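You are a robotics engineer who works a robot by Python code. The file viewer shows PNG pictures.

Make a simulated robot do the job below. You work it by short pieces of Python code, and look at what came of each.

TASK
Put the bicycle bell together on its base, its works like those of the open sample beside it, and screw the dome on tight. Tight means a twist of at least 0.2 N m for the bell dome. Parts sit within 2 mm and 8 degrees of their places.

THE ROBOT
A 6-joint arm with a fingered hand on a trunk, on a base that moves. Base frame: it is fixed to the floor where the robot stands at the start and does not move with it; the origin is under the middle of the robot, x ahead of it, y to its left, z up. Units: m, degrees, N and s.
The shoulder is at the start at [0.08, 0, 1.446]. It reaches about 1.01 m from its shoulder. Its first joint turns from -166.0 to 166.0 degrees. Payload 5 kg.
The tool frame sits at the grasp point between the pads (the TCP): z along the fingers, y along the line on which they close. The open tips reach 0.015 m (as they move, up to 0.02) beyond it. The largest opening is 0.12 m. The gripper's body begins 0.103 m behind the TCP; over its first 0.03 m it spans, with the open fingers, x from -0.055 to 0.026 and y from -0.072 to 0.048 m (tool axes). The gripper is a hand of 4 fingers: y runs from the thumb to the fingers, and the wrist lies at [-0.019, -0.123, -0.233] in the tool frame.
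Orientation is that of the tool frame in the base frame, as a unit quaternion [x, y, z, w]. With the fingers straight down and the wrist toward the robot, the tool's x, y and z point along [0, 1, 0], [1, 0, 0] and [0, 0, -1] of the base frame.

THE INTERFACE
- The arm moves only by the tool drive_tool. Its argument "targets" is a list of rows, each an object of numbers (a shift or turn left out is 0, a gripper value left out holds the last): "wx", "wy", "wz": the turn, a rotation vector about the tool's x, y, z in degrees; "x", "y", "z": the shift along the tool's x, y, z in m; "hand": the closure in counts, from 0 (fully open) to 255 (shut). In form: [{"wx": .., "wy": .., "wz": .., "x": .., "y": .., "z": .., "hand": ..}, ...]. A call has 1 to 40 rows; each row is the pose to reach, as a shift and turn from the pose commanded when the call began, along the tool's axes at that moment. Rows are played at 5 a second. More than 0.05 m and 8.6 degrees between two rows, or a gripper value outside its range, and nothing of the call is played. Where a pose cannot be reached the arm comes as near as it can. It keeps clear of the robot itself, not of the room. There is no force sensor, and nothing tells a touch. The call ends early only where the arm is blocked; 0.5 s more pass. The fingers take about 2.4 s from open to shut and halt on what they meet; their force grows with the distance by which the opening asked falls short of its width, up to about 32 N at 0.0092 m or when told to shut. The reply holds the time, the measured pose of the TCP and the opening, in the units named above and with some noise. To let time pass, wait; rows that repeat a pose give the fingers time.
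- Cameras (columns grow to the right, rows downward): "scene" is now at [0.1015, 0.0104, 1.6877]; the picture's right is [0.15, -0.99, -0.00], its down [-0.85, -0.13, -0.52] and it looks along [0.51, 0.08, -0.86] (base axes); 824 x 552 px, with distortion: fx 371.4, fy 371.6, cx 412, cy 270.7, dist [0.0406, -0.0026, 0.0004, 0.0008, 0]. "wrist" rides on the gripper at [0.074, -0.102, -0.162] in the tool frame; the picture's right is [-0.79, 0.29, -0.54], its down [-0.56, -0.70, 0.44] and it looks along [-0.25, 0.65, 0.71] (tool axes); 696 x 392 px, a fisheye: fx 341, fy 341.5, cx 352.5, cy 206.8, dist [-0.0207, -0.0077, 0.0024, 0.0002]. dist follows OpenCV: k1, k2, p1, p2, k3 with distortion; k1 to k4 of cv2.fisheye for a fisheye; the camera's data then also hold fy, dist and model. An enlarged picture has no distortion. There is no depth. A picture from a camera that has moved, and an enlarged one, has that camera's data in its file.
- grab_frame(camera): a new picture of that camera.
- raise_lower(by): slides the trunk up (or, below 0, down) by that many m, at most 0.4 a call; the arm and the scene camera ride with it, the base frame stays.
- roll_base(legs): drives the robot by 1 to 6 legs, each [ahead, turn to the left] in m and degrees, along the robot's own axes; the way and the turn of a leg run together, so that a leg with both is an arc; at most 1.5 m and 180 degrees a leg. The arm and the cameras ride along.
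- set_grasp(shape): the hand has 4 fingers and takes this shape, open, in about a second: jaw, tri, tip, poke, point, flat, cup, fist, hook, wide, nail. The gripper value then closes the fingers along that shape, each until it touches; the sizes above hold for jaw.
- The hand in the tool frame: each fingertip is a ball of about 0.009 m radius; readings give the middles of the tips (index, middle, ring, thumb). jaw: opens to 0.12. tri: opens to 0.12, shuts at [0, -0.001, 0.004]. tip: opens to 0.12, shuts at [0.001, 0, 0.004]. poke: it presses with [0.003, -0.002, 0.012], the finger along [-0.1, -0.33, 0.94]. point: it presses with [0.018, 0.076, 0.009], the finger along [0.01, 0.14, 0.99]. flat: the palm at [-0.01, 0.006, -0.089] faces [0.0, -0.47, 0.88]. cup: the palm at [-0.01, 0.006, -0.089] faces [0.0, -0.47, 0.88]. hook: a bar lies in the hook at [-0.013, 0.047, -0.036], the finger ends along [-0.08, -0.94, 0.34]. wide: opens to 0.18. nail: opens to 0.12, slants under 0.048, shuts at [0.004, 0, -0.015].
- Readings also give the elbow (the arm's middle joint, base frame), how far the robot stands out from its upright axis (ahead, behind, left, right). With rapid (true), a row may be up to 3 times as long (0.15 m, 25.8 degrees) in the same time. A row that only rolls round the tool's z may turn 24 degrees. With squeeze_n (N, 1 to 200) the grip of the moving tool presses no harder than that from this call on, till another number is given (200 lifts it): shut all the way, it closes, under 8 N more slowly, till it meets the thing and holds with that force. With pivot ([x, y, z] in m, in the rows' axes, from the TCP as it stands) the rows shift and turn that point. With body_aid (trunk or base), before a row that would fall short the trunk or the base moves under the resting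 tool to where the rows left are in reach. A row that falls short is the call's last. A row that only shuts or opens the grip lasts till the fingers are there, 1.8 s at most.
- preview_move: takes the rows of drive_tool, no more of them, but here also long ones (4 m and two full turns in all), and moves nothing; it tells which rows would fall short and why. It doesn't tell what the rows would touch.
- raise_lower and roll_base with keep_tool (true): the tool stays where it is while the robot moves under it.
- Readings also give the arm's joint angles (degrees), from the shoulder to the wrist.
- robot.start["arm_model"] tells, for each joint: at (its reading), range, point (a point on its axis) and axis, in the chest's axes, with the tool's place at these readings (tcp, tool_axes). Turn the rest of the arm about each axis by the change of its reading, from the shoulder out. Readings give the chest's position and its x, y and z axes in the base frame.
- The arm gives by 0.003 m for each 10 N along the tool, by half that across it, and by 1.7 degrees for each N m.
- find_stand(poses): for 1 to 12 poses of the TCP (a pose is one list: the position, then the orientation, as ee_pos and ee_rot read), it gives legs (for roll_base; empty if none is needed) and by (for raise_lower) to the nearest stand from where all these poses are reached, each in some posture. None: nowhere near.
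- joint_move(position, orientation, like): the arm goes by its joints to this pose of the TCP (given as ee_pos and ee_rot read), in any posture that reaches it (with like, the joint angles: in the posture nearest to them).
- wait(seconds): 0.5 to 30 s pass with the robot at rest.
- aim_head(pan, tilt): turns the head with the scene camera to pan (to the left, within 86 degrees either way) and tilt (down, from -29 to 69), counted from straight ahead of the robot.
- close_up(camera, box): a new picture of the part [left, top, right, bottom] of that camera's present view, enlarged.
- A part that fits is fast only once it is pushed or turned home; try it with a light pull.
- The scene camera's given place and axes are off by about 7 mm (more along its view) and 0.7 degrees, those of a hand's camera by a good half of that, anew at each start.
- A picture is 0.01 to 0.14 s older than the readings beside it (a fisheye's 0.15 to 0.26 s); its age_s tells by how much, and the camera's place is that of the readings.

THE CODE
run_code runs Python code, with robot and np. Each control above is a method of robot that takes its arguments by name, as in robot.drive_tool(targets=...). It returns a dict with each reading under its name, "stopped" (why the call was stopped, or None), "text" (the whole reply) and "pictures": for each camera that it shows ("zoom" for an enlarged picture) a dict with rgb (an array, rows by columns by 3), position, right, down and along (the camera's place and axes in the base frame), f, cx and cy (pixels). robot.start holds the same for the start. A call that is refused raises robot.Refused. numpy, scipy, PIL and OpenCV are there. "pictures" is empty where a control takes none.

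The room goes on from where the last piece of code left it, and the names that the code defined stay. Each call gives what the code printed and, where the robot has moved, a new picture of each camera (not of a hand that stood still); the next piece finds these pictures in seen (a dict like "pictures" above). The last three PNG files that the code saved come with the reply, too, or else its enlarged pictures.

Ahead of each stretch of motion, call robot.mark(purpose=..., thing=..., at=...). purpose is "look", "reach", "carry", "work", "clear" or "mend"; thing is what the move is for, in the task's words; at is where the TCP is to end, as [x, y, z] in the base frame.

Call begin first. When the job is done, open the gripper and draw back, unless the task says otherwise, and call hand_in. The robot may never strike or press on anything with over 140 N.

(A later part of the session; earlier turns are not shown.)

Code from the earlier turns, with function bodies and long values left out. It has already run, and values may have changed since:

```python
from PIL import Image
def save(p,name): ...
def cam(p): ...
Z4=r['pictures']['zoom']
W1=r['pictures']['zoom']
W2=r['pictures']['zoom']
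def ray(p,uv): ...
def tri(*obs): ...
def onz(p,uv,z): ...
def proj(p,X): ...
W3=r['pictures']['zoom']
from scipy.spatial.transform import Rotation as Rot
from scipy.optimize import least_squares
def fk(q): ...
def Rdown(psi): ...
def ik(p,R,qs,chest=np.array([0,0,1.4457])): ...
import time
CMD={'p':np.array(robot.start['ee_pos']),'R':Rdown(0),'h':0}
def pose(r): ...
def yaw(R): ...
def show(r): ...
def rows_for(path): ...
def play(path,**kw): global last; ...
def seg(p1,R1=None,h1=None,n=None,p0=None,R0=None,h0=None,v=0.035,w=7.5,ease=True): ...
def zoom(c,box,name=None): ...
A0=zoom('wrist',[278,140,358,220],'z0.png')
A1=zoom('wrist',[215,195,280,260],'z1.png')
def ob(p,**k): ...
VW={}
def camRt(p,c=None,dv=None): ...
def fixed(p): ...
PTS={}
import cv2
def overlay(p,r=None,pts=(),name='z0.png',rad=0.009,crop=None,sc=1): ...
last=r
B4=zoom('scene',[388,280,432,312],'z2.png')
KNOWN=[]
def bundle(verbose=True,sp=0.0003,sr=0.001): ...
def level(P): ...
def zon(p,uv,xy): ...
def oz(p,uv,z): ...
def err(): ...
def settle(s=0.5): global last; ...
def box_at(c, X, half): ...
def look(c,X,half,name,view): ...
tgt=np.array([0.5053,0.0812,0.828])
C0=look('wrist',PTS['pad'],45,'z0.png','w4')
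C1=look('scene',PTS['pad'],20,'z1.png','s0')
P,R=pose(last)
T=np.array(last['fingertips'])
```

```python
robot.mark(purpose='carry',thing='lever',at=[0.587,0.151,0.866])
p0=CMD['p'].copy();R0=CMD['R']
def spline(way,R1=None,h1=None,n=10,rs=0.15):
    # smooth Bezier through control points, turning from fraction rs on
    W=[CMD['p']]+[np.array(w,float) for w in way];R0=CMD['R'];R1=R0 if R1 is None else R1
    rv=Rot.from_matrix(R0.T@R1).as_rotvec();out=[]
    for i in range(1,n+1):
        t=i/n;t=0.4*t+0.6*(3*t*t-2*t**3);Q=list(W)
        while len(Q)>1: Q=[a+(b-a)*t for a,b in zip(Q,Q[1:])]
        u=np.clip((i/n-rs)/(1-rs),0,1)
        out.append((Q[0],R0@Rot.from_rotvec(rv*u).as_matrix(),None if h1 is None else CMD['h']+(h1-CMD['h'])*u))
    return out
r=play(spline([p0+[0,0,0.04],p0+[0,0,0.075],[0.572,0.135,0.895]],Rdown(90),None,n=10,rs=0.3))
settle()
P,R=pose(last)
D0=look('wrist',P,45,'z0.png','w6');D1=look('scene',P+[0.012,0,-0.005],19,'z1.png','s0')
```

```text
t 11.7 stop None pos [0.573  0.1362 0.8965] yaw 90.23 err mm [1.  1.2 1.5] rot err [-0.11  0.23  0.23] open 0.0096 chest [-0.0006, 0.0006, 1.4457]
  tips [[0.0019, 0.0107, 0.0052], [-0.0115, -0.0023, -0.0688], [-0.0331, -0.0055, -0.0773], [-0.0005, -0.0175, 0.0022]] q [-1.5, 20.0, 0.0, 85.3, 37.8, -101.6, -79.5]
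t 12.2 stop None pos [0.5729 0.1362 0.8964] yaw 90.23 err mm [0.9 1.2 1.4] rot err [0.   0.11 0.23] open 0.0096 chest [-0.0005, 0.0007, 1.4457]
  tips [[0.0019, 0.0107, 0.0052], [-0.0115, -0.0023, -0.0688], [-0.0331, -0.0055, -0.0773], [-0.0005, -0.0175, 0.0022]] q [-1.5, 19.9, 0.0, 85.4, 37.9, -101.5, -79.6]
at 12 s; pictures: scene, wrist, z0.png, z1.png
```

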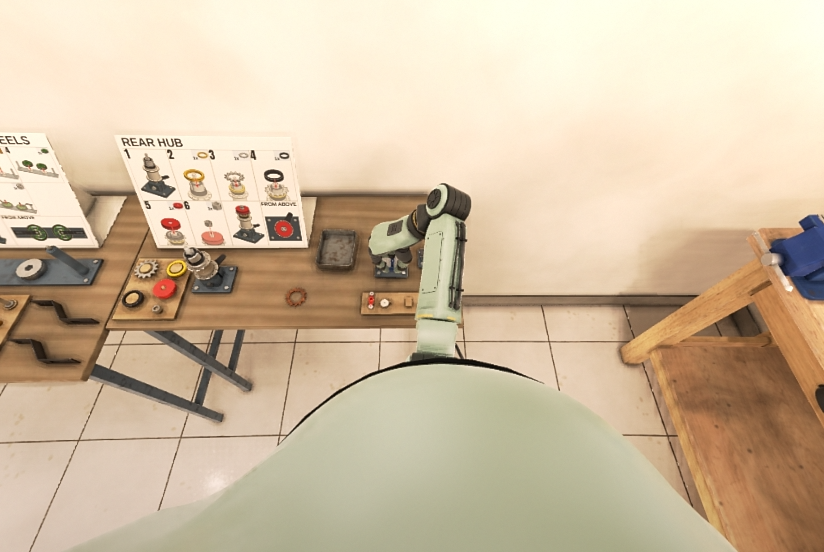

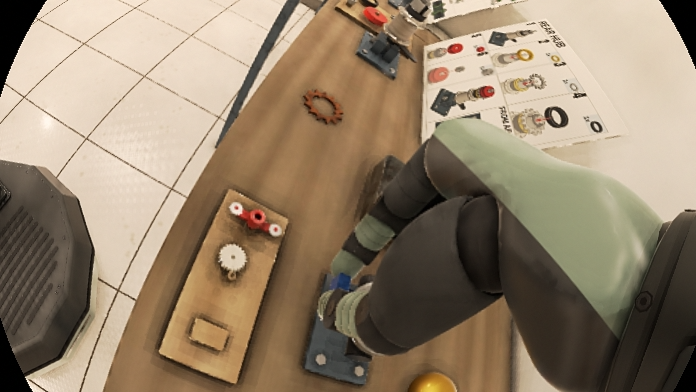

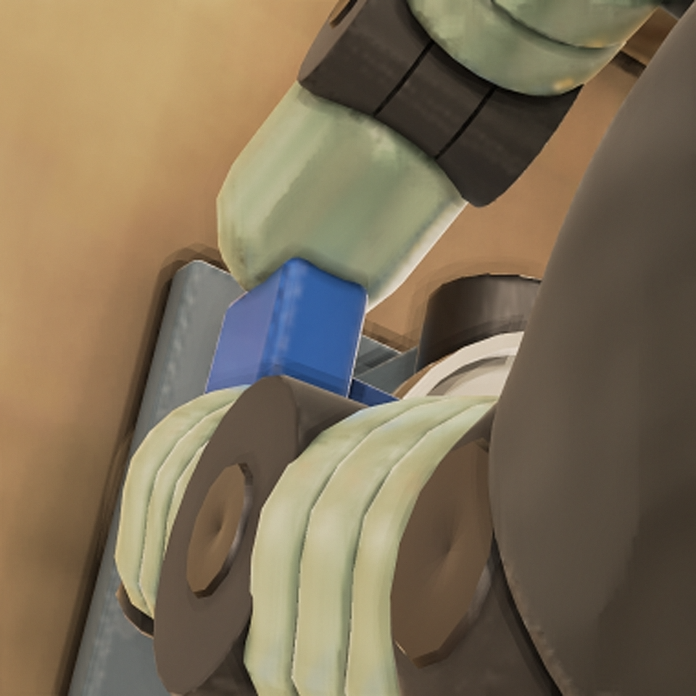

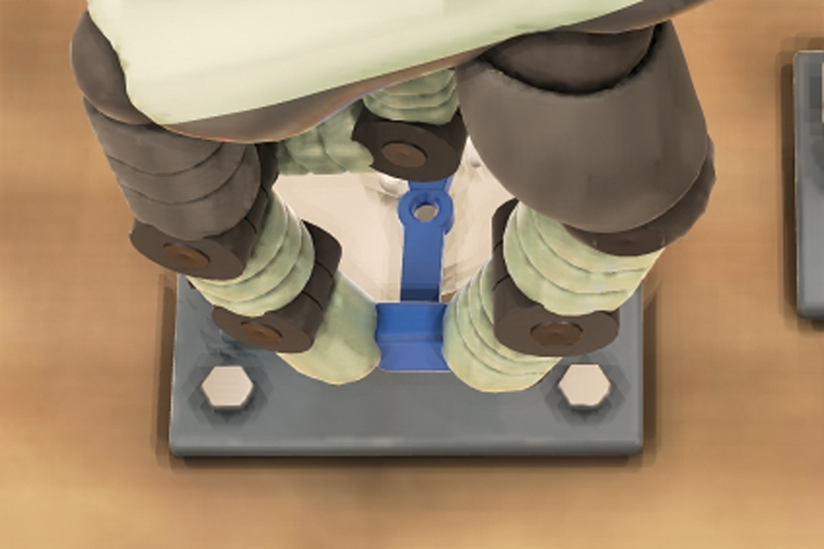

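```python
D2=zoom('wrist',[200,190,295,290],'z0.png');D2['view']='w6'
D3=zoom('wrist',[295,310,377,391],'z1.png');D3['view']='w6'
Image.fromarray(D1['rgb'][160:400,330:510]).resize((720,960),Image.BICUBIC).save('z2.png')
q=fixed(D2);print({k:np.round(proj(q,PTS[k])) for k in('gear','hub','wnear','wfar')})
q=fixed(D3);print({k:np.round(proj(q,PTS[k])) for k in('b2','b3')})
q=fixed(D1);print({k:np.round(proj(q,PTS[k])) for k in('b1','b2')})
```

```text
{'gear': array([274., 468.]), 'hub': array([454., 194.]), 'wnear': array([306., 138.]), 'wfar': array([575., 276.])}
{'b2': array([250., 416.]), 'b3': array([534., 512.])}
{'b1': array([227., 386.]), 'b2': array([585., 385.])}
at 12 s; pictures: z0.png, z1.png, z2.png
```

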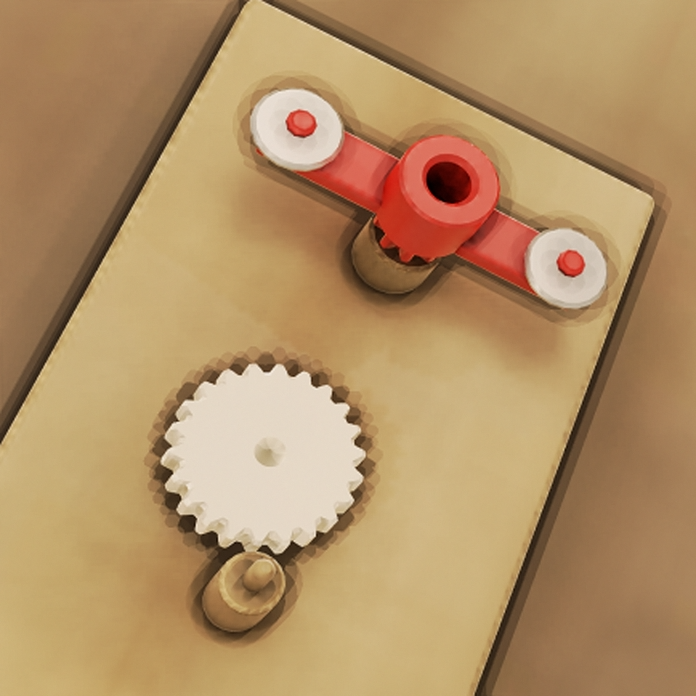

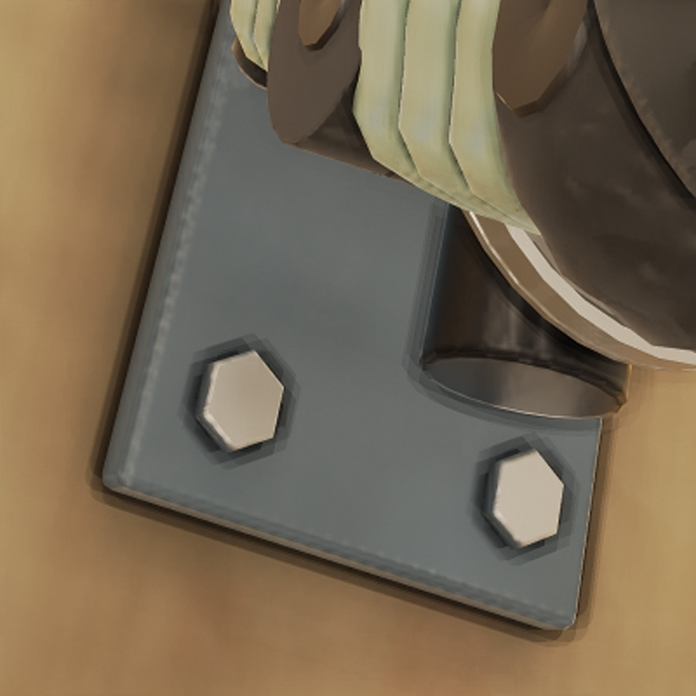

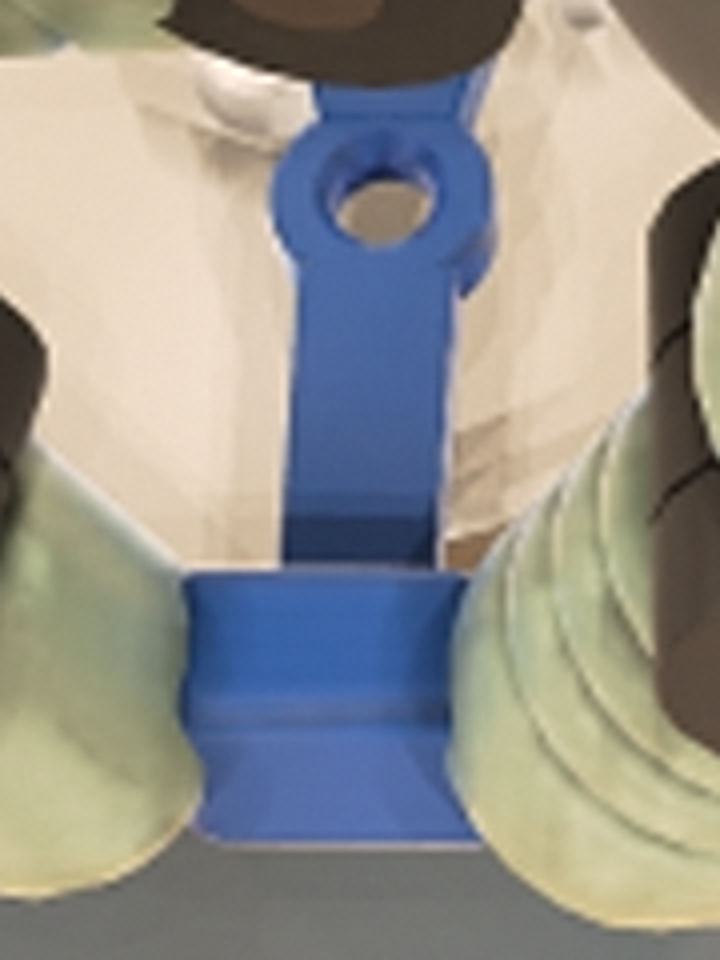

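```python
ob(D2,gear=(270,452),hub=(449,180),wnear=(302,122),wfar=(571,263))
ob(D3,b2=(245,400),b3=(530,498))
ob(D1,b1=(227,386),b2=(584,384))
bundle()
```

```text
cost 36.14303584028419 wrist [ 4.2761 -0.5855  2.4608] [ 0.3592 -0.2643 -0.1171] sd [0.5917 0.7853 0.9501] 
scene [ -1.9463 -10.8654   3.8854] [-0.7551  0.0593  0.1092]
b1 [0.6031 0.1783 0.8089] sd [0.9 0.8 1.4]
b2 [0.6132 0.1112 0.8088] sd [0.8 0.6 1.4]
b3 [0.6506 0.1168 0.8088] sd [0.9 0.7 1.4]
gear [0.5121 0.1447 0.8183] sd [0.7 0.6 1.3]
gpin [0.6331 0.1338 0.8597] sd [0.9 0.7 1.3]
hub [0.5111 0.179  0.8321] sd [0.7 0.6 1.3]
lhole [0.5314 0.0848 0.8203] sd [0.6 0.5 1.4]
lpin [0.6099 0.1409 0.8592] sd [0.9 0.7 1.3]
pad [0.5048 0.0805 0.8294] sd [0.6 0.5 1.3]
post [0.6267 0.147  0.878 ] sd [0.9 0.7 1.3]
sb2 [ 0.6606 -0.0025  0.8087] sd [0.9 0.7 1.4]
sb3 [0.698  0.0024 0.8088] sd [0.9 0.7 1.4]
sgear [0.6811 0.02   0.8595] sd [1.  0.7 1.6]
slpin [0.6571 0.0273 0.8584] sd [0.9 0.7 1.5]
spad [0.6306 0.0347 0.8658] sd [0.8 0.6 1.4]
spost [0.6746 0.0339 0.8774] sd [0.9 0.7 1.5]
sw1 [0.6891 0.0451 0.8655] sd [1.  0.7 1.5]
sw2 [0.661  0.0228 0.8655] sd [0.9 0.7 1.5]
wfar [0.5289 0.181  0.8282] sd [0.7 0.7 1.2]
wnear [0.4935 0.1769 0.8283] sd [0.7 0.6 1.2]
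s0 [0.02 0.01 0.  ] [-0.    0.01 -0.  ]
w0 [0.04 0.07 0.06] [ 0.04 -0.03 -0.02]
w1 [ 1.03 -1.45  0.71] [ 0.03 -0.03 -0.27]
w3 [-0.25  0.22  0.07] [0.02 0.01 0.07]
w4 [-0.22  0.1  -0.01] [0.01 0.02 0.02]
w6 [ 0.46 -0.41 -0.19] [-0.08 -0.06 -0.02]
worst [('lpin', 'w0', array([-0.05, -0.84])), ('pad', 'w0', array([-0.06,  0.64])), ('spad', 's0', array([-0.01, -0.45])), ('known', 's0', array([ 0.43, -0.29])), ('b1', 'w0', array([0.42, 0.11])), ('lpin', 's0', array([-0.1 ,  0.38]))]
[('known', 'w3', array([0.29, 0.29])), ('known', 's0', array([ 0.43, -0.29])), ('known', 's0', array([-0.29,  0.34]))]
at 12 s; pictures: none, as the robot has not moved
```

```python
# lever frame on the holder
hd=PTS['lhole']-PTS['pad'];a0=np.arctan2(hd[1],hd[0]);RL0=Rot.from_euler('z',a0).as_matrix();tL0=PTS['lhole'].copy()
def toL(p,uv,axis,val):
    o,d=ray(fixed(p),uv);o=RL0.T@(o-tL0);d=RL0.T@d
    return o+d*(val-o[axis])/d[axis]
padL=RL0.T@(PTS['pad']-tL0);zt=padL[2];xn=padL[0]-0.0033
La=toL(C0,(349,248),2,zt);Lb=toL(C0,(412,292),2,zt);Lc=toL(C0,(273,293),0,xn)
E1=(toL(C0,(270,299),0,xn),toL(C0,(226,409),0,xn));E2=(toL(C0,(411,303),2,zt),toL(C0,(368,419),2,zt));E3=(toL(C0,(386,375),2,-0.0003),toL(C0,(522,462),2,-0.0003))
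print(padL,La,Lb,Lc,E1,E2,E3)
Sfar=(toL(C1,(388,252),2,zt),toL(C1,(451,252),2,zt));Snear=(toL(C1,(388,316),0,xn),toL(C1,(451,316),0,xn))
SL=(toL(B4,(367,350),2,-0.0003),toL(B4,(367,410),2,-0.0003));SR=(toL(B4,(411,350),2,-0.0003),toL(B4,(411,410),2,-0.0003))
print(Sfar,Snear,SL,SR)
def fitpose(points,lines,R0,t0,prior=None):
    def f(x):
        R=Rot.from_rotvec(x[3:]).as_matrix()@R0;t=t0+x[:3];res=[]
        for q,X,uv,s in points: res+=list((proj(q,R@X+t)-uv)/s)
        for q,(A,B),uvs,s in lines:
            a=proj(q,R@A+t);b=proj(q,R@B+t);n=np.array([b[1]-a[1],a[0]-b[0]]);n/=np.linalg.norm(n)
            res+=[(np.array(uv)-a)@n/s for uv in uvs]
        if prior is not None: res+=list(x/prior)
        return np.array(res)
    s=least_squares(f,np.zeros(6),x_scale=[.001]*3+[.03]*3);x=s.x
    sd=np.sqrt(np.diag(np.linalg.inv(s.jac.T@s.jac)));print('res',np.round(s.fun,1),'sd',np.round(sd[:3]*1000,2),np.round(np.degrees(sd[3:]),1))
    return Rot.from_rotvec(x[3:]).as_matrix()@R0,t0+x[:3]
qw=fixed(D0);qs=fixed(D1);P,R=pose(last)
u4=lambda x,y:(330+(x+.5)/4-.5,160+(y+.5)/4-.5)
RL,tL=fitpose([(qw,La,(297,258),3),(qw,Lb,(367,289),3),(qw,Lc,(228,306),3),(qs,np.zeros(3),u4(380,190),1)],
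 [(qw,E1,[(226,312),(207,390)],1.5),(qw,E2,[(366,298),(351,394)],1.5),(qw,E3,[(356,380),(399,400)],1.5),
  (qs,Sfar,[u4(210,572),u4(450,572)],1),(qs,Snear,[u4(230,843),u4(470,846)],1),(qs,SL,[u4(296,290),u4(282,550)],1)],RL0,P+[0.027,0,-0.009])
print('hole',tL,'euler zyx',Rot.from_matrix(RL).as_euler('ZYX',degrees=True),'tool',R.T@(tL-P),'pad tool',R.T@(RL@padL+tL-P))
```

```text
[-0.0269  0.      0.0091] [-0.0301  0.0066  0.0091] [-0.0235  0.0063  0.0091] [-0.0302  0.0065 -0.0031] (array([-0.0302,  0.0059, -0.0032]), array([-0.0302, -0.0049, -0.0035])) (array([-0.0232,  0.0053,  0.0091]), array([-0.0235, -0.0058,  0.0091])) (array([-0.019 ,  0.0039, -0.0003]), array([-0.0041,  0.0038, -0.0003]))
(array([-0.0231,  0.0058,  0.0091]), array([-0.0233, -0.0059,  0.0091])) (array([-0.0302,  0.006 , -0.0039]), array([-0.0302, -0.0058, -0.0042])) (array([-0.0057,  0.0034, -0.0003]), array([-0.0165,  0.0035, -0.0003])) (array([-0.0058, -0.0038, -0.0003]), array([-0.0166, -0.0037, -0.0003]))
res [ 0.1 -0.7  0.1  0.3 -0.1  2.7 -0.3  1.1 -1.1 -1.7 -1.8  1.2 -0.7 -1.5  0.6 -0.2  2.8  1.5 -0.6 -1. ] sd [0.17 0.14 0.36] [1.1 0.5 0.5]
hole [0.5985 0.1358 0.8898] euler zyx [ 7.657  -4.0959 -4.2118] tool [-0.0257 -0.0005  0.0065] pad tool [ 0.0017 -0.0034 -0.0005]
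at 12 s; pictures: none, as the robot has not moved
```

```python
P,R=pose(last)
RLt=R.T@Rot.from_euler('ZYX',[7.66,-3.3,-4.0],degrees=True).as_matrix();tLt=R.T@(tL-P)
def tool_for(Robj,tobj,Rt,tt):
    Rr=Robj@Rt.T;return np.array(tobj)-Rr@tt,Rr
Rlev=Rot.from_euler('z',-16.5,degrees=True).as_matrix()
pin=PTS['lpin'].copy()
ph,Rh=tool_for(Rlev,[pin[0],pin[1],0.8665],RLt,tLt);print(ph,yaw(Rh),Rh[:,2])
e=err()
r=play(spline([ph-e+[0,0,0.026],ph-e+[0,0,0.016],ph-e],Rh,None,n=9,rs=0)[:0]+seg(ph-e+[0,0,0.019],Rh,None,n=5)+seg(ph-e,Rh,None,n=4,p0=ph-e+[0,0,0.019],R0=Rh))
settle()
P,R=pose(last);print('hole now',P+R@tLt,'pin',pin)
E0=look('wrist',P,45,'z0.png','w7');E1p=look('scene',P+[0.018,-0.006,-0.005],19,'z1.png','s0')
```

```text
[0.5869 0.1512 0.8748] 66.0672971206185 [-0.0372  0.0839 -0.9958]
t 14.2 stop None pos [0.5864 0.1517 0.8724] yaw 66.32 err mm [ 0.4  1.7 -1. ] rot err [-0.02  0.01  0.25] open 0.0107 chest [-0.0005, 0.0007, 1.4457]
  tips [[0.003, 0.0109, 0.0054], [-0.0115, -0.0023, -0.0688], [-0.0332, -0.005, -0.0779], [-0.0005, -0.0175, 0.0022]] q [-1.4, 15.0, 0.0, 87.1, 37.8, -86.5, -60.8]
t 14.7 stop None pos [0.5865 0.1517 0.8727] yaw 66.20 err mm [ 0.5  1.7 -0.7] rot err [ 0.09 -0.01  0.13] open 0.0107 chest [-0.0005, 0.0007, 1.4457]
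  tips [[0.003, 0.0109, 0.0054], [-0.0115, -0.0023, -0.0688], [-0.0332, -0.005, -0.0779], [-0.0005, -0.0175, 0.0022]] q [-1.4, 15.0, 0.0, 87.2, 37.8, -86.5, -60.8]
hole now [0.6095 0.1415 0.8644] pin [0.6099 0.1409 0.8592]
at 15 s; pictures: scene, wrist, z0.png, z1.png
```

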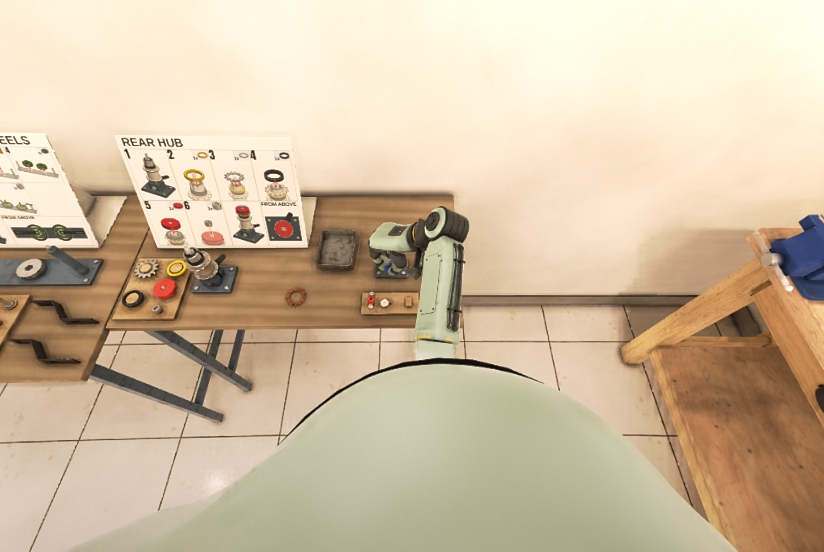

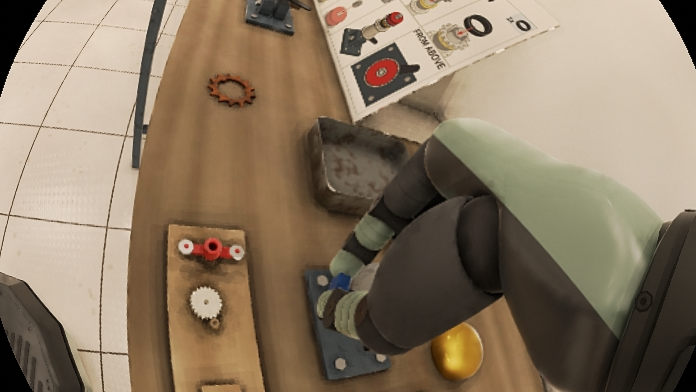

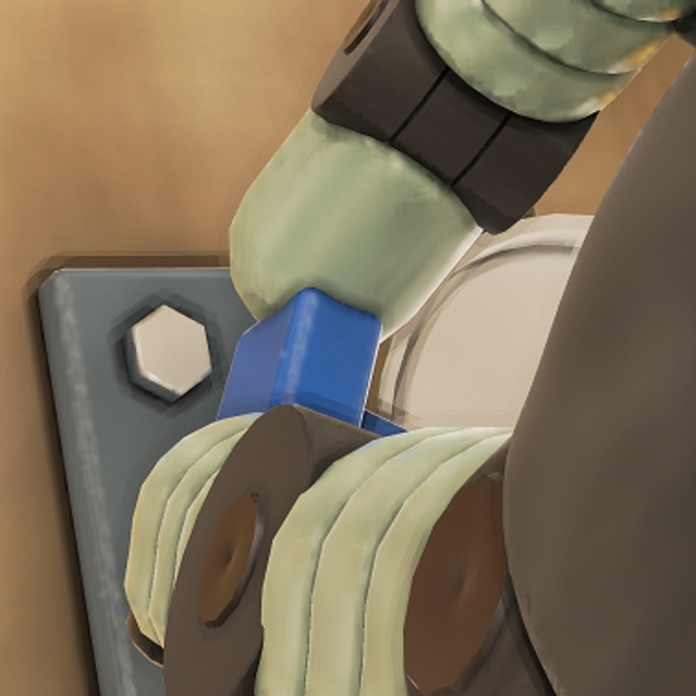

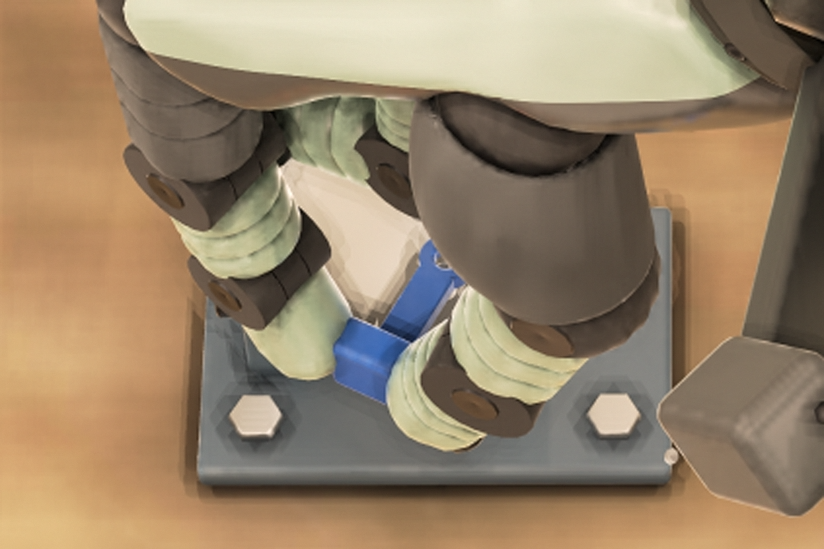

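```python
E3p=look('wrist',PTS['b2'],35,'z2.png','w7')
E4=look('wrist',(PTS['gear']+PTS['hub'])/2,50,'z1.png','w7')
def circ(c,r,R=np.eye(3),n=24): return [np.array(c)+R@np.array([r*np.cos(a),r*np.sin(a),0]) for a in np.linspace(0,2*np.pi,n,endpoint=False)]
RLn=R@RLt;tLn=P+R@tLt
pts=circ(tLn,0.0028,RLn)+circ(tLn,0.0048,RLn)+[PTS['lpin'],PTS['b1'],PTS['b2']]+[tLn+RLn@x for x in Sfar+Snear+SL+SR]
overlay(E1p,None,pts,name='z0.png',sc=5,crop=(320,220,490,410))
for p in (E0,E3p,E4):
    q=fixed(p);print({k:np.round(proj(q,PTS[k])) for k in('b1','b2','gear','hub','wnear','wfar')})
print([np.round(proj(fixed(E0),tLn+RLn@x)) for x in(La,Lb,Lc)])
```

```text
{'b1': array([169., 342.]), 'b2': array([ 294., 1029.]), 'gear': array([-787.,  558.]), 'hub': array([-699.,   98.]), 'wnear': array([-942.,  106.]), 'wfar': array([-490.,  131.])}
{'b1': array([ 223., -363.]), 'b2': array([355., 359.]), 'gear': array([-781., -136.]), 'hub': array([-688., -620.]), 'wnear': array([-943., -611.]), 'wfar': array([-468., -585.])}
{'b1': array([1034.,  332.]), 'b2': array([1123.,  821.]), 'gear': array([354., 486.]), 'hub': array([417., 158.]), 'wnear': array([244., 164.]), 'wfar': array([566., 182.])}
[array([303., 268.]), array([373., 303.]), array([232., 326.])]
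at 15 s; pictures: z2.png, z1.png, z0.png
```

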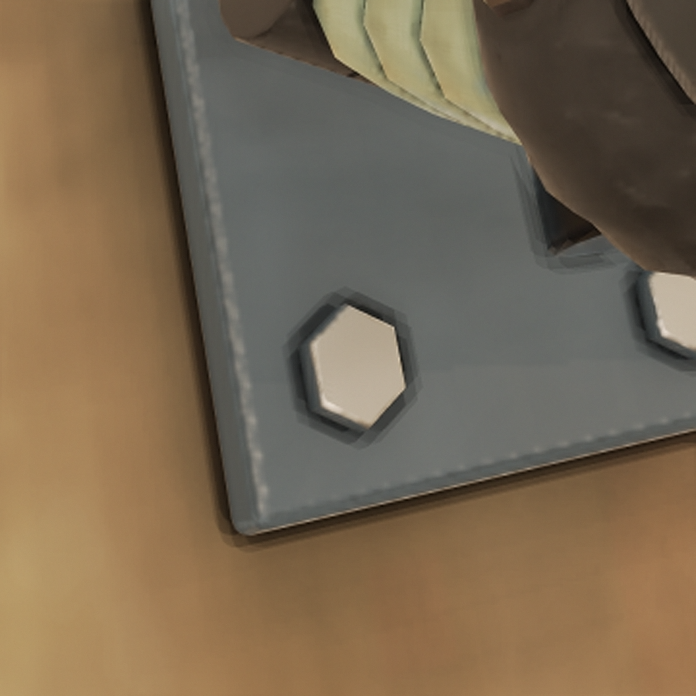

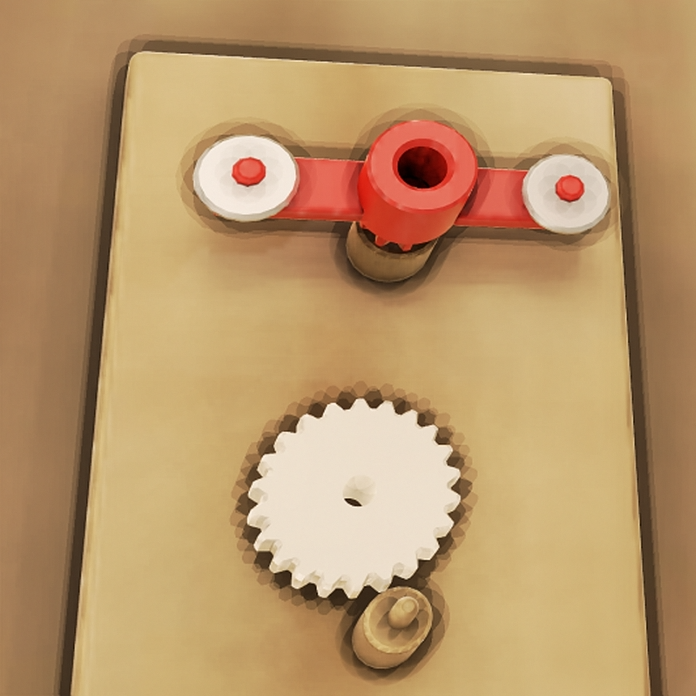

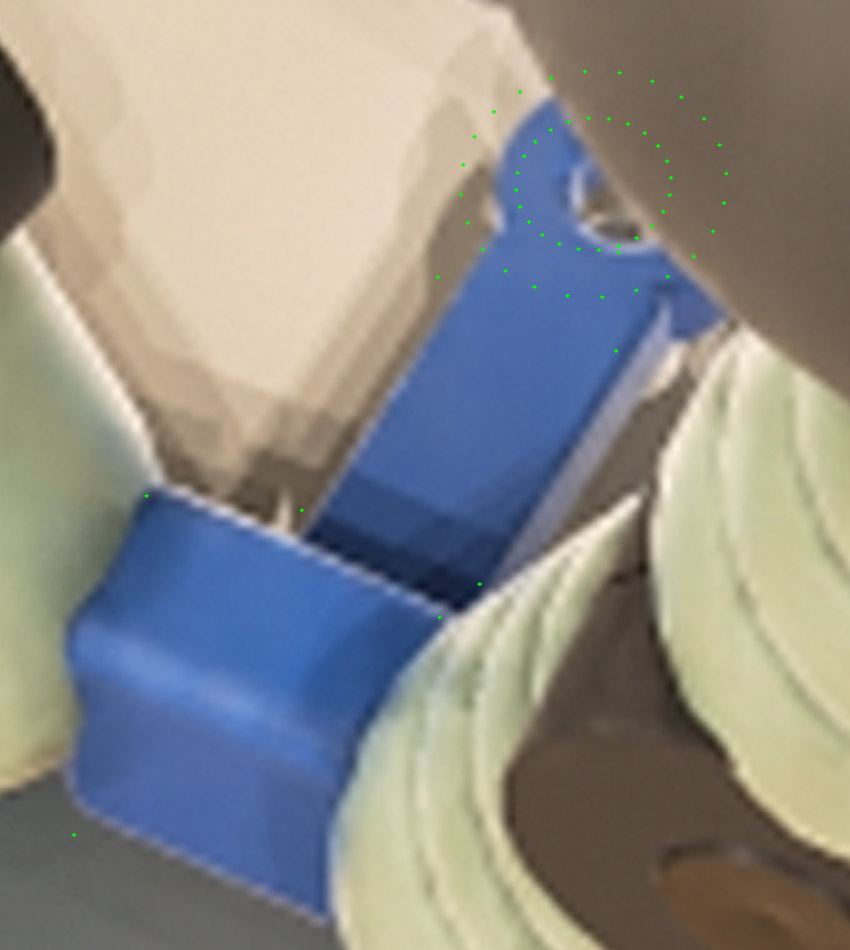

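```python
ob(E0,b1=(172,349));ob(E3p,b2=(359,366));ob(E4,gear=(359,490),hub=(422,165),wnear=(250,170),wfar=(571,187));ob(E1p,b1=(254,414),b2=(613,413))
bundle(False)
u5=lambda x,y:(320+(x+.5)/5-.5,220+(y+.5)/5-.5)
qw=fixed(E0);qs=fixed(E1p)
RL,tL=fitpose([(qw,La,(311,288),3),(qw,Lb,(381,318),3),(qw,Lc,(244,334),3),(qs,np.zeros(3),u5(630,184),2)],
 [(qw,E1,[(241,339),(219,414)],1.5),(qw,E2,[(380,326),(362,424)],1.5),(qw,E3,[(368,411),(405,430)],1.5),
  (qs,Sfar,[u5(170,487),u5(440,606)],1),(qs,Snear,[u5(90,812),u5(320,917)],1),(qs,SL,[u5(485,255),u5(315,520)],0.7)],RLn,tLn)
print('hole',tL,'euler zyx',Rot.from_matrix(RL).as_euler('ZYX',degrees=True),'pin',PTS['lpin'],'d',(tL-PTS['lpin'])*1000, 'pad',RL@padL+tL)
```

```text
cost 39.24422834988343 wrist [ 4.0208 -0.8101  2.3582] [ 0.2841 -0.233  -0.0778] sd [0.5534 0.7087 0.9362] 
scene [ -3.6155 -11.5304   4.3736] [-0.7992  0.1761  0.1682]
worst [('lpin', 'w0', array([-0.06, -0.85])), ('pad', 'w0', array([-0.07,  0.69])), ('known', 's0', array([-0.47,  0.32])), ('spad', 's0', array([-0.01, -0.46])), ('b1', 'w0', array([0.4 , 0.11])), ('known', 'w3', array([0.39, 0.13]))]
[('known', 'w3', array([0.39, 0.13])), ('known', 's0', array([ 0.31, -0.28])), ('known', 's0', array([-0.47,  0.32]))]
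res [ 0.6 -1.3  0.3  0.8 -0.8  2.4 -0.1  0.2 -0.4 -1.9 -2.4  0.8 -0.7 -1.6  0.8  0.8  2.7  2.2  0.2 -1.5] sd [0.25 0.17 0.55] [1.1 0.6 0.5]
hole [0.6095 0.1398 0.8645] euler zyx [-17.7879  -0.0967   0.0759] pin [0.61   0.1406 0.8591] d [-0.4999 -0.7235  5.4674] pad [0.5839 0.1481 0.8736]
at 15 s; pictures: none, as the robot has not moved
```

```python
Rz=lambda a:Rot.from_euler('z',a,degrees=True).as_matrix()
P,R=pose(last)
Rn=Rz(1.1)@CMD['R'];piv=tL-P
pn=CMD['p']+piv-Rz(1.1)@piv+[0.0004,0.0006,0]
path=[(pn+[0,0,-0.0003],Rn,None)]+[(pn+[0,0,-d],Rn,None) for d in(0.0015,0.003,0.0045,0.006,0.0072,0.0082)]
r=play(path);settle()
P,R=pose(last)
F0=look('wrist',P,45,'z0.png','w8');F1=look('scene',P+[0.018,-0.006,-0.005],16,'z1.png','s0')
Image.fromarray(F1['rgb'][200:420,310:520]).resize((840,880),Image.BICUBIC).save('z2.png')
```

```text
t 16.6 stop None pos [0.5844 0.1516 0.8658] yaw 67.26 err mm [-1.8  1.5  0.6] rot err [-0.03 -0.15  0.09] open 0.011 chest [-0.0008, 0.0007, 1.4457]
  tips [[0.003, 0.0109, 0.0054], [-0.0115, -0.0023, -0.0688], [-0.0332, -0.005, -0.0779], [-0.0005, -0.0175, 0.0022]] q [-1.4, 15.2, 0.0, 85.5, 38.1, -85.9, -62.4]
t 17.1 stop None pos [0.5844 0.1516 0.8658] yaw 67.26 err mm [-1.8  1.5  0.6] rot err [-0.03 -0.15  0.09] open 0.011 chest [-0.0007, 0.0007, 1.4457]
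  tips [[0.003, 0.0109, 0.0054], [-0.0115, -0.0023, -0.0688], [-0.0332, -0.005, -0.0779], [-0.0005, -0.0175, 0.0022]] q [-1.4, 15.2, 0.0, 85.5, 38.1, -85.9, -62.4]
at 17 s; pictures: scene, wrist, z0.png, z1.png, z2.png
```

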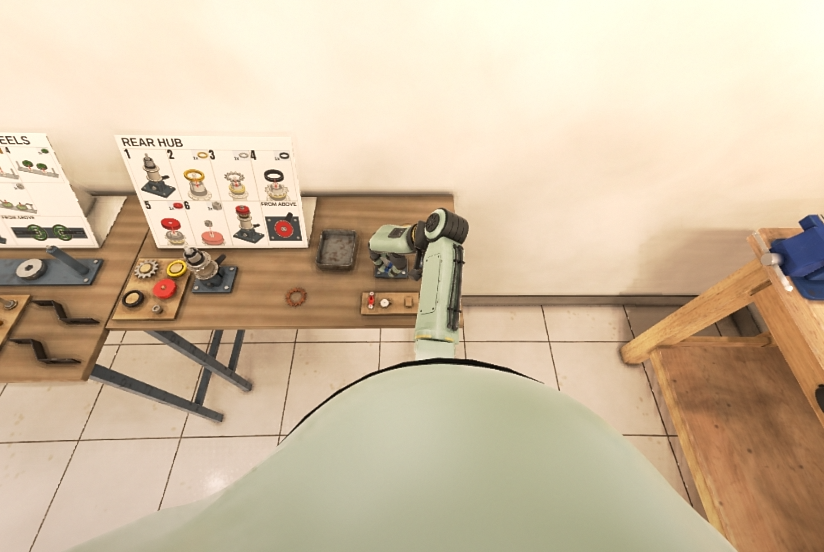

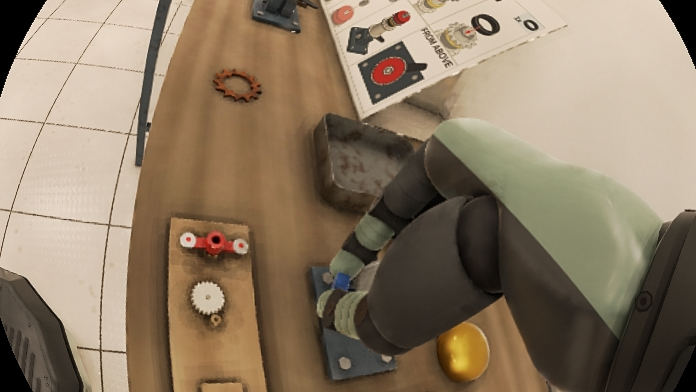

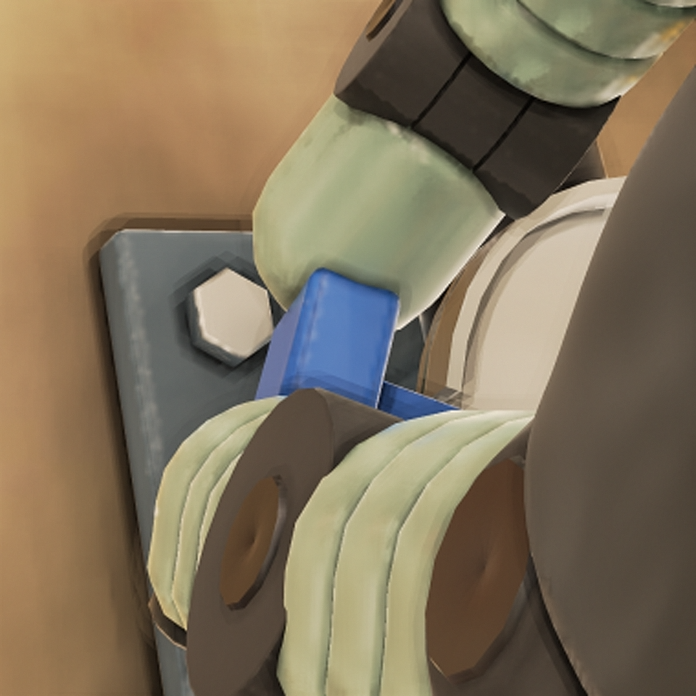

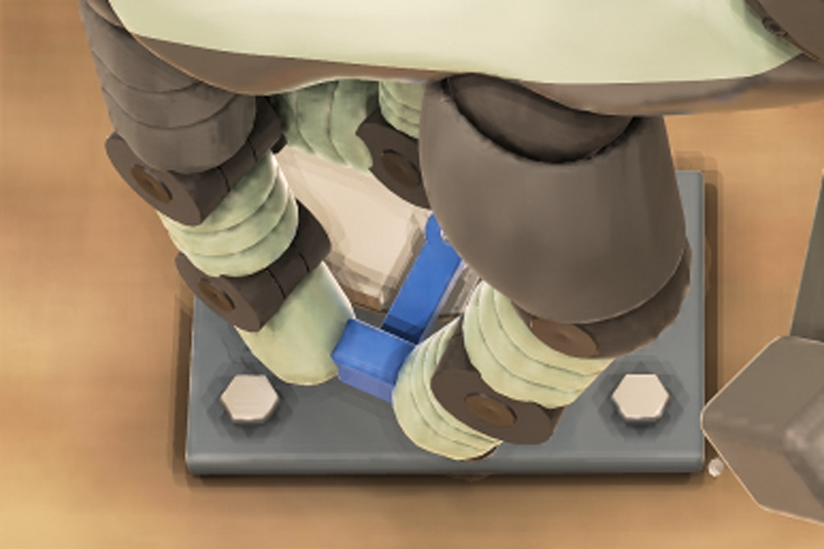

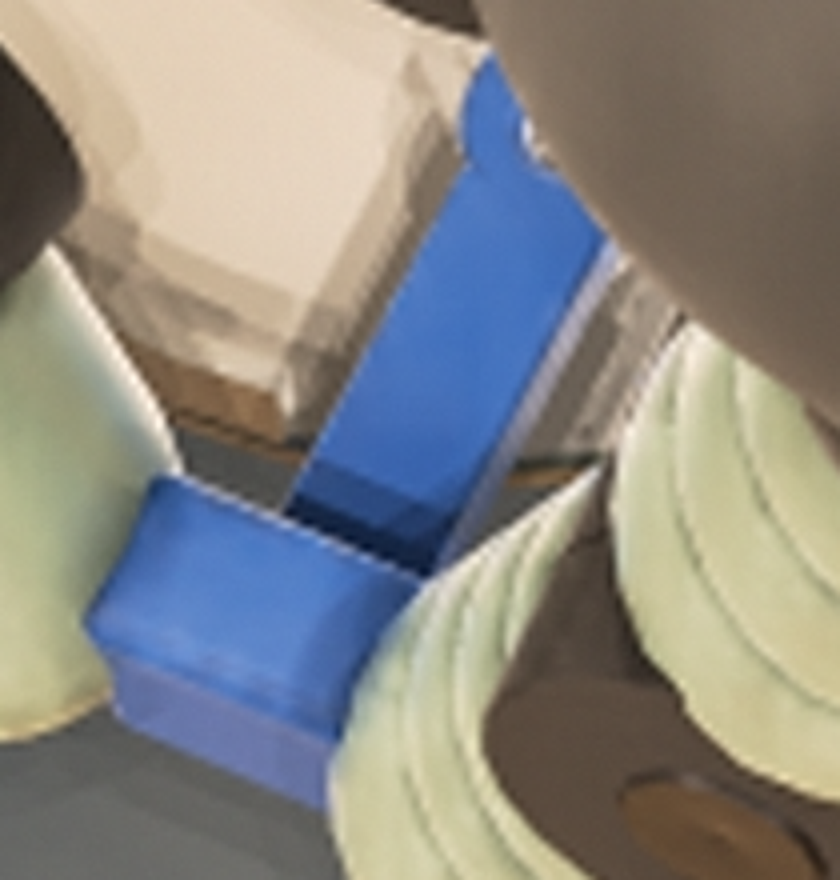

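```python
ob(F0,b1=(234,314));ob(F1,b1=(249,397),b2=(640,396))
F2=look('wrist',PTS['b2'],35,'z2.png','w8')
q=fixed(F2);print(proj(q,PTS['b2']),proj(fixed(F0),PTS['b1']),proj(fixed(F1),PTS['b1']))
u4=lambda x,y:(310+(x+.5)/4-.5,200+(y+.5)/4-.5)
qw=fixed(F0);qs=fixed(F1)
RL2,tL2=fitpose([(qw,La,(322,268),3),(qw,Lb,(399,295),3),(qs,np.zeros(3),u4(575,118),3)],
 [(qw,E1,[(274,335),(257,396)],1.5),(qw,E2,[(398,303),(379,402)],1.5),(qw,E3,[(386,383),(460,409)],1.5),
  (qs,Sfar,[u4(185,477),u4(420,578)],1),(qs,Snear,[u4(130,727),u4(320,806)],1),(qs,SL,[u4(462,178),u4(290,500)],0.7)],RL,tL-[0,0,0.005])
print('hole',tL2,'euler zyx',Rot.from_matrix(RL2).as_euler('ZYX',degrees=True),'pin',PTS['lpin'],'d',(tL2-PTS['lpin'])*1000, 'pad',RL2@padL+tL2,'hole bottom',(tL2+RL2@[0,0,-0.0035]-PTS['lpin'])*1000)
overlay(F1,None,circ(tL2,0.0028,RL2)+circ(tL2,0.0048,RL2)+[PTS['lpin']],name='z0.png',sc=4,crop=(310,180,520,420))
```

```text
[347.0594 365.2894] [227.7816 320.1438] [248.7813 396.4209]
res [-0.4 -0.9 -0.7  0.5  0.4 -0.3  1.4  0.9 -0.4  3.3  0.5  1.4 -2.6 -2.2 -2.  -1.2  1.1  0.6] sd [0.23 0.16 0.47] [1.4 0.6 0.4]
hole [0.6086 0.1401 0.8645] euler zyx [-17.3841 -10.2519   0.4749] pin [0.61   0.1406 0.8591] d [-1.4388 -0.5071  5.4744] pad [0.5817 0.1484 0.8687] hole bottom [-0.8357 -0.6655  2.0304]
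at 17 s; pictures: z2.png, z0.png
```

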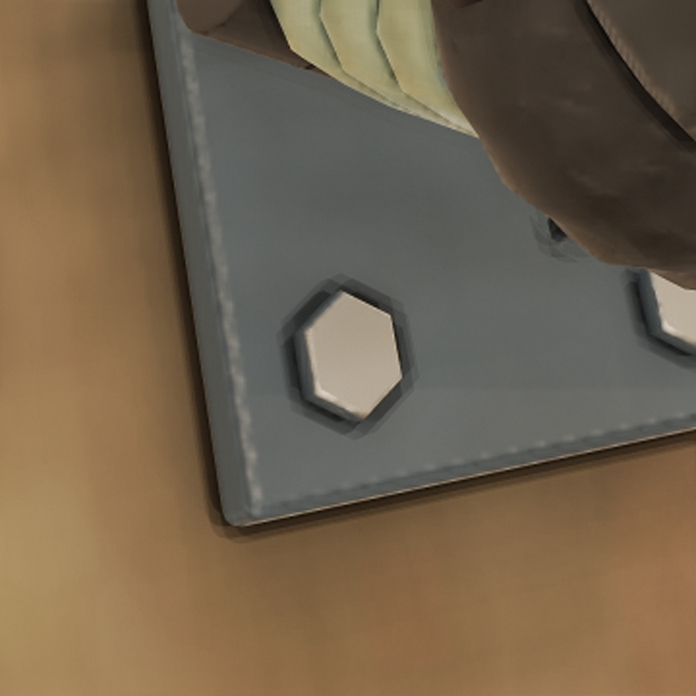

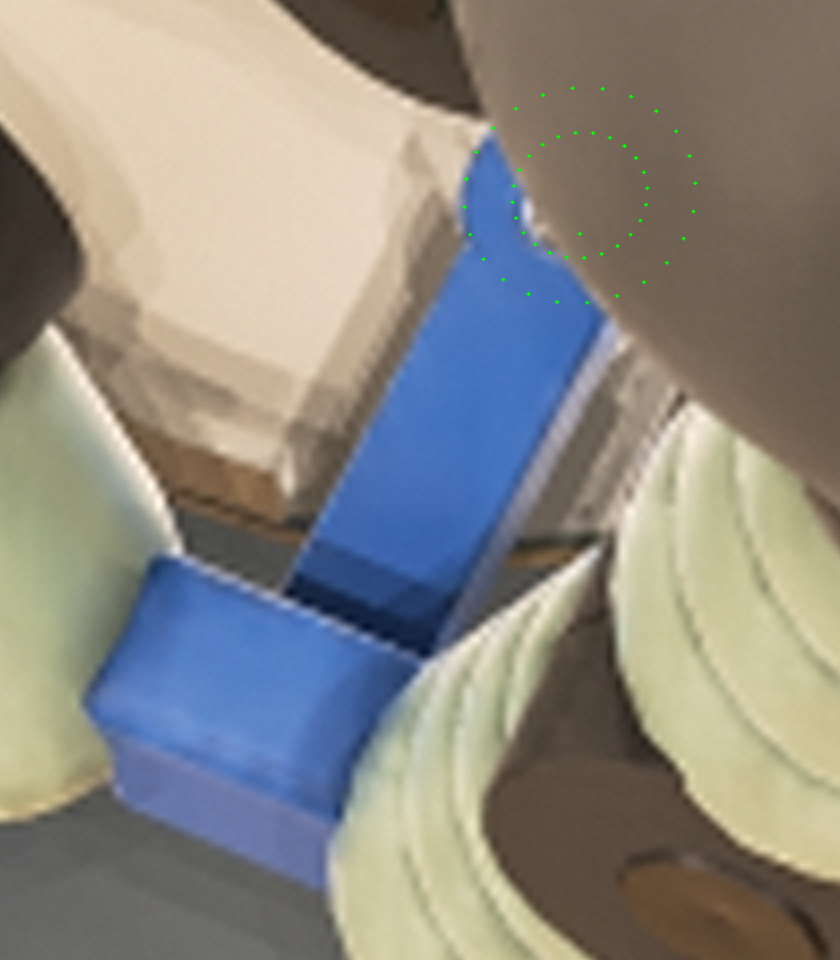

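```python
ob(F2,b2=(353,354))
bundle(False);print(VW['w7'],VW['w8'])
def crop(p,X,half,sc,pts=()):
    q=fixed(p);c=np.round(proj(q,X)).astype(int);x0=max(0,c[0]-half);y0=max(0,c[1]-half)
    im=np.zeros((2*half,2*half,3),np.uint8);s=p['rgb'][y0:y0+2*half,x0:x0+2*half];im[:s.shape[0],:s.shape[1]]=s
    im=cv2.resize(im,None,fx=sc,fy=sc,interpolation=cv2.INTER_CUBIC)
    for Y in pts:
        uv=(proj(q,Y)-[x0,y0]+0.5)*sc-0.5;cv2.circle(im,tuple(int(round(x*16)) for x in uv),18,(0,200,0),-1,cv2.LINE_AA,4)
    return im,(x0,y0)
def pinpts(xy,r,z0,z1,rt,z2): return circ([*xy,z0],r,n=16)+circ([*xy,z1],r,n=16)+circ([*xy,z2],rt,n=8)
X=PTS['lpin'];pp=pinpts(X[:2],0.002,0.853,0.858,0.001,0.8595)
ims=[crop(p,X-[0,0,0.003],h,s,pp) for p,h,s in((Z4,30,8),(A0,30,8),(W1,24,10),(W2,24,10))]
print([i[1] for i in ims])
Image.fromarray(np.vstack([np.hstack([ims[0][0],ims[1][0]]),np.hstack([ims[2][0],ims[3][0]])])).save('z0.png')
```

```text
cost 41.70816571097974 wrist [ 4.0163 -0.515   2.4083] [ 0.2848 -0.2157 -0.0414] sd [0.5401 0.6901 0.9342] 
scene [ -2.9592 -10.5501   3.912 ] [-0.7332  0.1377  0.2216]
worst [('lpin', 'w0', array([-0.05, -0.86])), ('pad', 'w0', array([-0.06,  0.71])), ('b1', 'w0', array([0.48, 0.11])), ('spad', 's0', array([-0.01, -0.47])), ('known', 's0', array([-0.39,  0.41])), ('lpin', 's0', array([-0.09,  0.37]))]
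[('known', 'w3', array([ 0.3 , -0.09])), ('known', 's0', array([ 0.34, -0.24])), ('known', 's0', array([-0.39,  0.41]))]
[-0.0001  0.0003  0.0002  0.0009 -0.0001  0.0006] [-0.0002 -0.0003 -0.0001 -0.0007  0.0006 -0.0002]
[(np.int64(377), np.int64(264)), (np.int64(336), np.int64(250)), (np.int64(321), np.int64(323)), (np.int64(465), np.int64(85))]
at 17 s; pictures: z0.png
```

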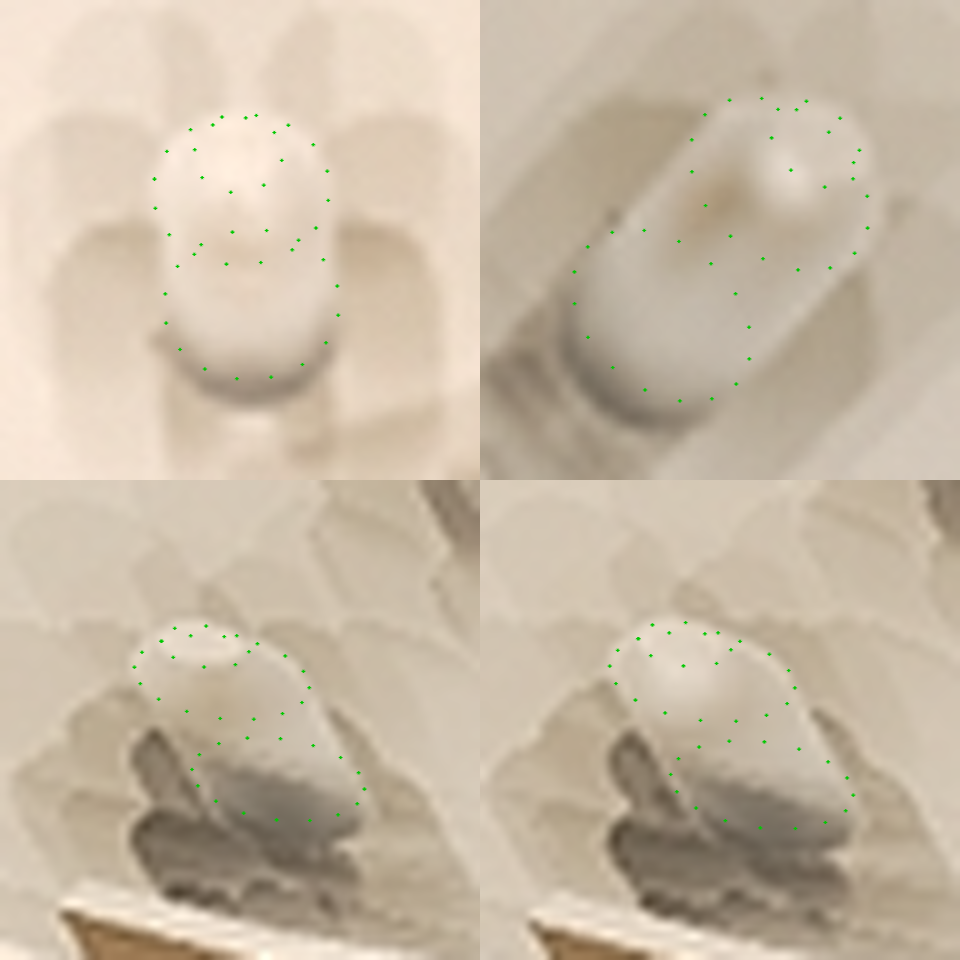

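```python
qw=fixed(F0);qs=fixed(F1)
RL2,tL2=fitpose([(qw,La,(322,268),3),(qw,Lb,(399,295),3),(qs,np.zeros(3),u4(578,118),3)],
 [(qw,E1,[(274,335),(257,396)],1.5),(qw,E2,[(398,303),(379,402)],1.5),(qw,E3,[(386,383),(460,409)],1.5),
  (qs,Sfar,[u4(185,477),u4(420,578)],1),(qs,Snear,[u4(130,727),u4(320,806)],1),(qs,SL,[u4(462,178),u4(290,500)],0.7)],RL,tL-[0,0,0.005])
print('hole',tL2,'euler zyx',Rot.from_matrix(RL2).as_euler('ZYX',degrees=True),'pin',PTS['lpin'],'d',(tL2-PTS['lpin'])*1000, 'pad',RL2@padL+tL2,'hole bottom',(tL2+RL2@[0,0,-0.0035]-PTS['lpin'])*1000)
# model on the holder views for its thickness
def lever_pts(R,t,th=0.0035):
    o=circ([0,0,0],0.0028,n=12)+circ([0,0,0],0.0048)+circ([0,0,-th],0.0048)
    for y in(-0.0037,0.0037):
        for z in(-0.0003,-th): o+=[np.array([x,y,z]) for x in np.linspace(-0.023,-0.004,8)]
    for x in(-0.0304,-0.0234):
        for y in(-0.007,0.007):
            for z in np.linspace(-th,zt,5): o.append(np.array([x,y,z]))
    return [R@x+t for x in o]
a=crop(A1,tL0+RL0@[-0.01,0,0],200,2,lever_pts(RL0,tL0))[0];b=crop(W3,tL0+RL0@[-0.01,0,0],200,2,lever_pts(RL0,tL0))[0]
Image.fromarray(np.hstack([a[200:600],b[100:750][:400]])).save('z0.png');Image.fromarray(b).save('z0.png');Image.fromarray(a).save('z1.png')
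a=crop(F0,tL2+RL2@[-0.02,0,0],150,3,lever_pts(RL2,tL2))[0];b=crop(F1,tL2+RL2@[-0.014,0,0],112,4,lever_pts(RL2,tL2))[0]
Image.fromarray(np.hstack([a[:896],b])).save('z2.png')
```

```text
res [ 0.3 -0.8 -0.4  0.3 -0.3  0.5  0.2 -0.9 -1.   1.8 -0.1  0.4 -0.5 -1.   0.3  0.4  0.7 -0.8] sd [0.23 0.16 0.48] [1.4 0.6 0.4]
hole [0.6099 0.1406 0.862 ] euler zyx [-16.919  -10.0233  -0.5229] pin [0.6104 0.1407 0.8588] d [-0.5519 -0.0308  3.2419] pad [0.583  0.1489 0.8663] hole bottom [ 0.0216 -0.2386 -0.2046]
at 17 s; pictures: z0.png, z1.png, z2.png
```

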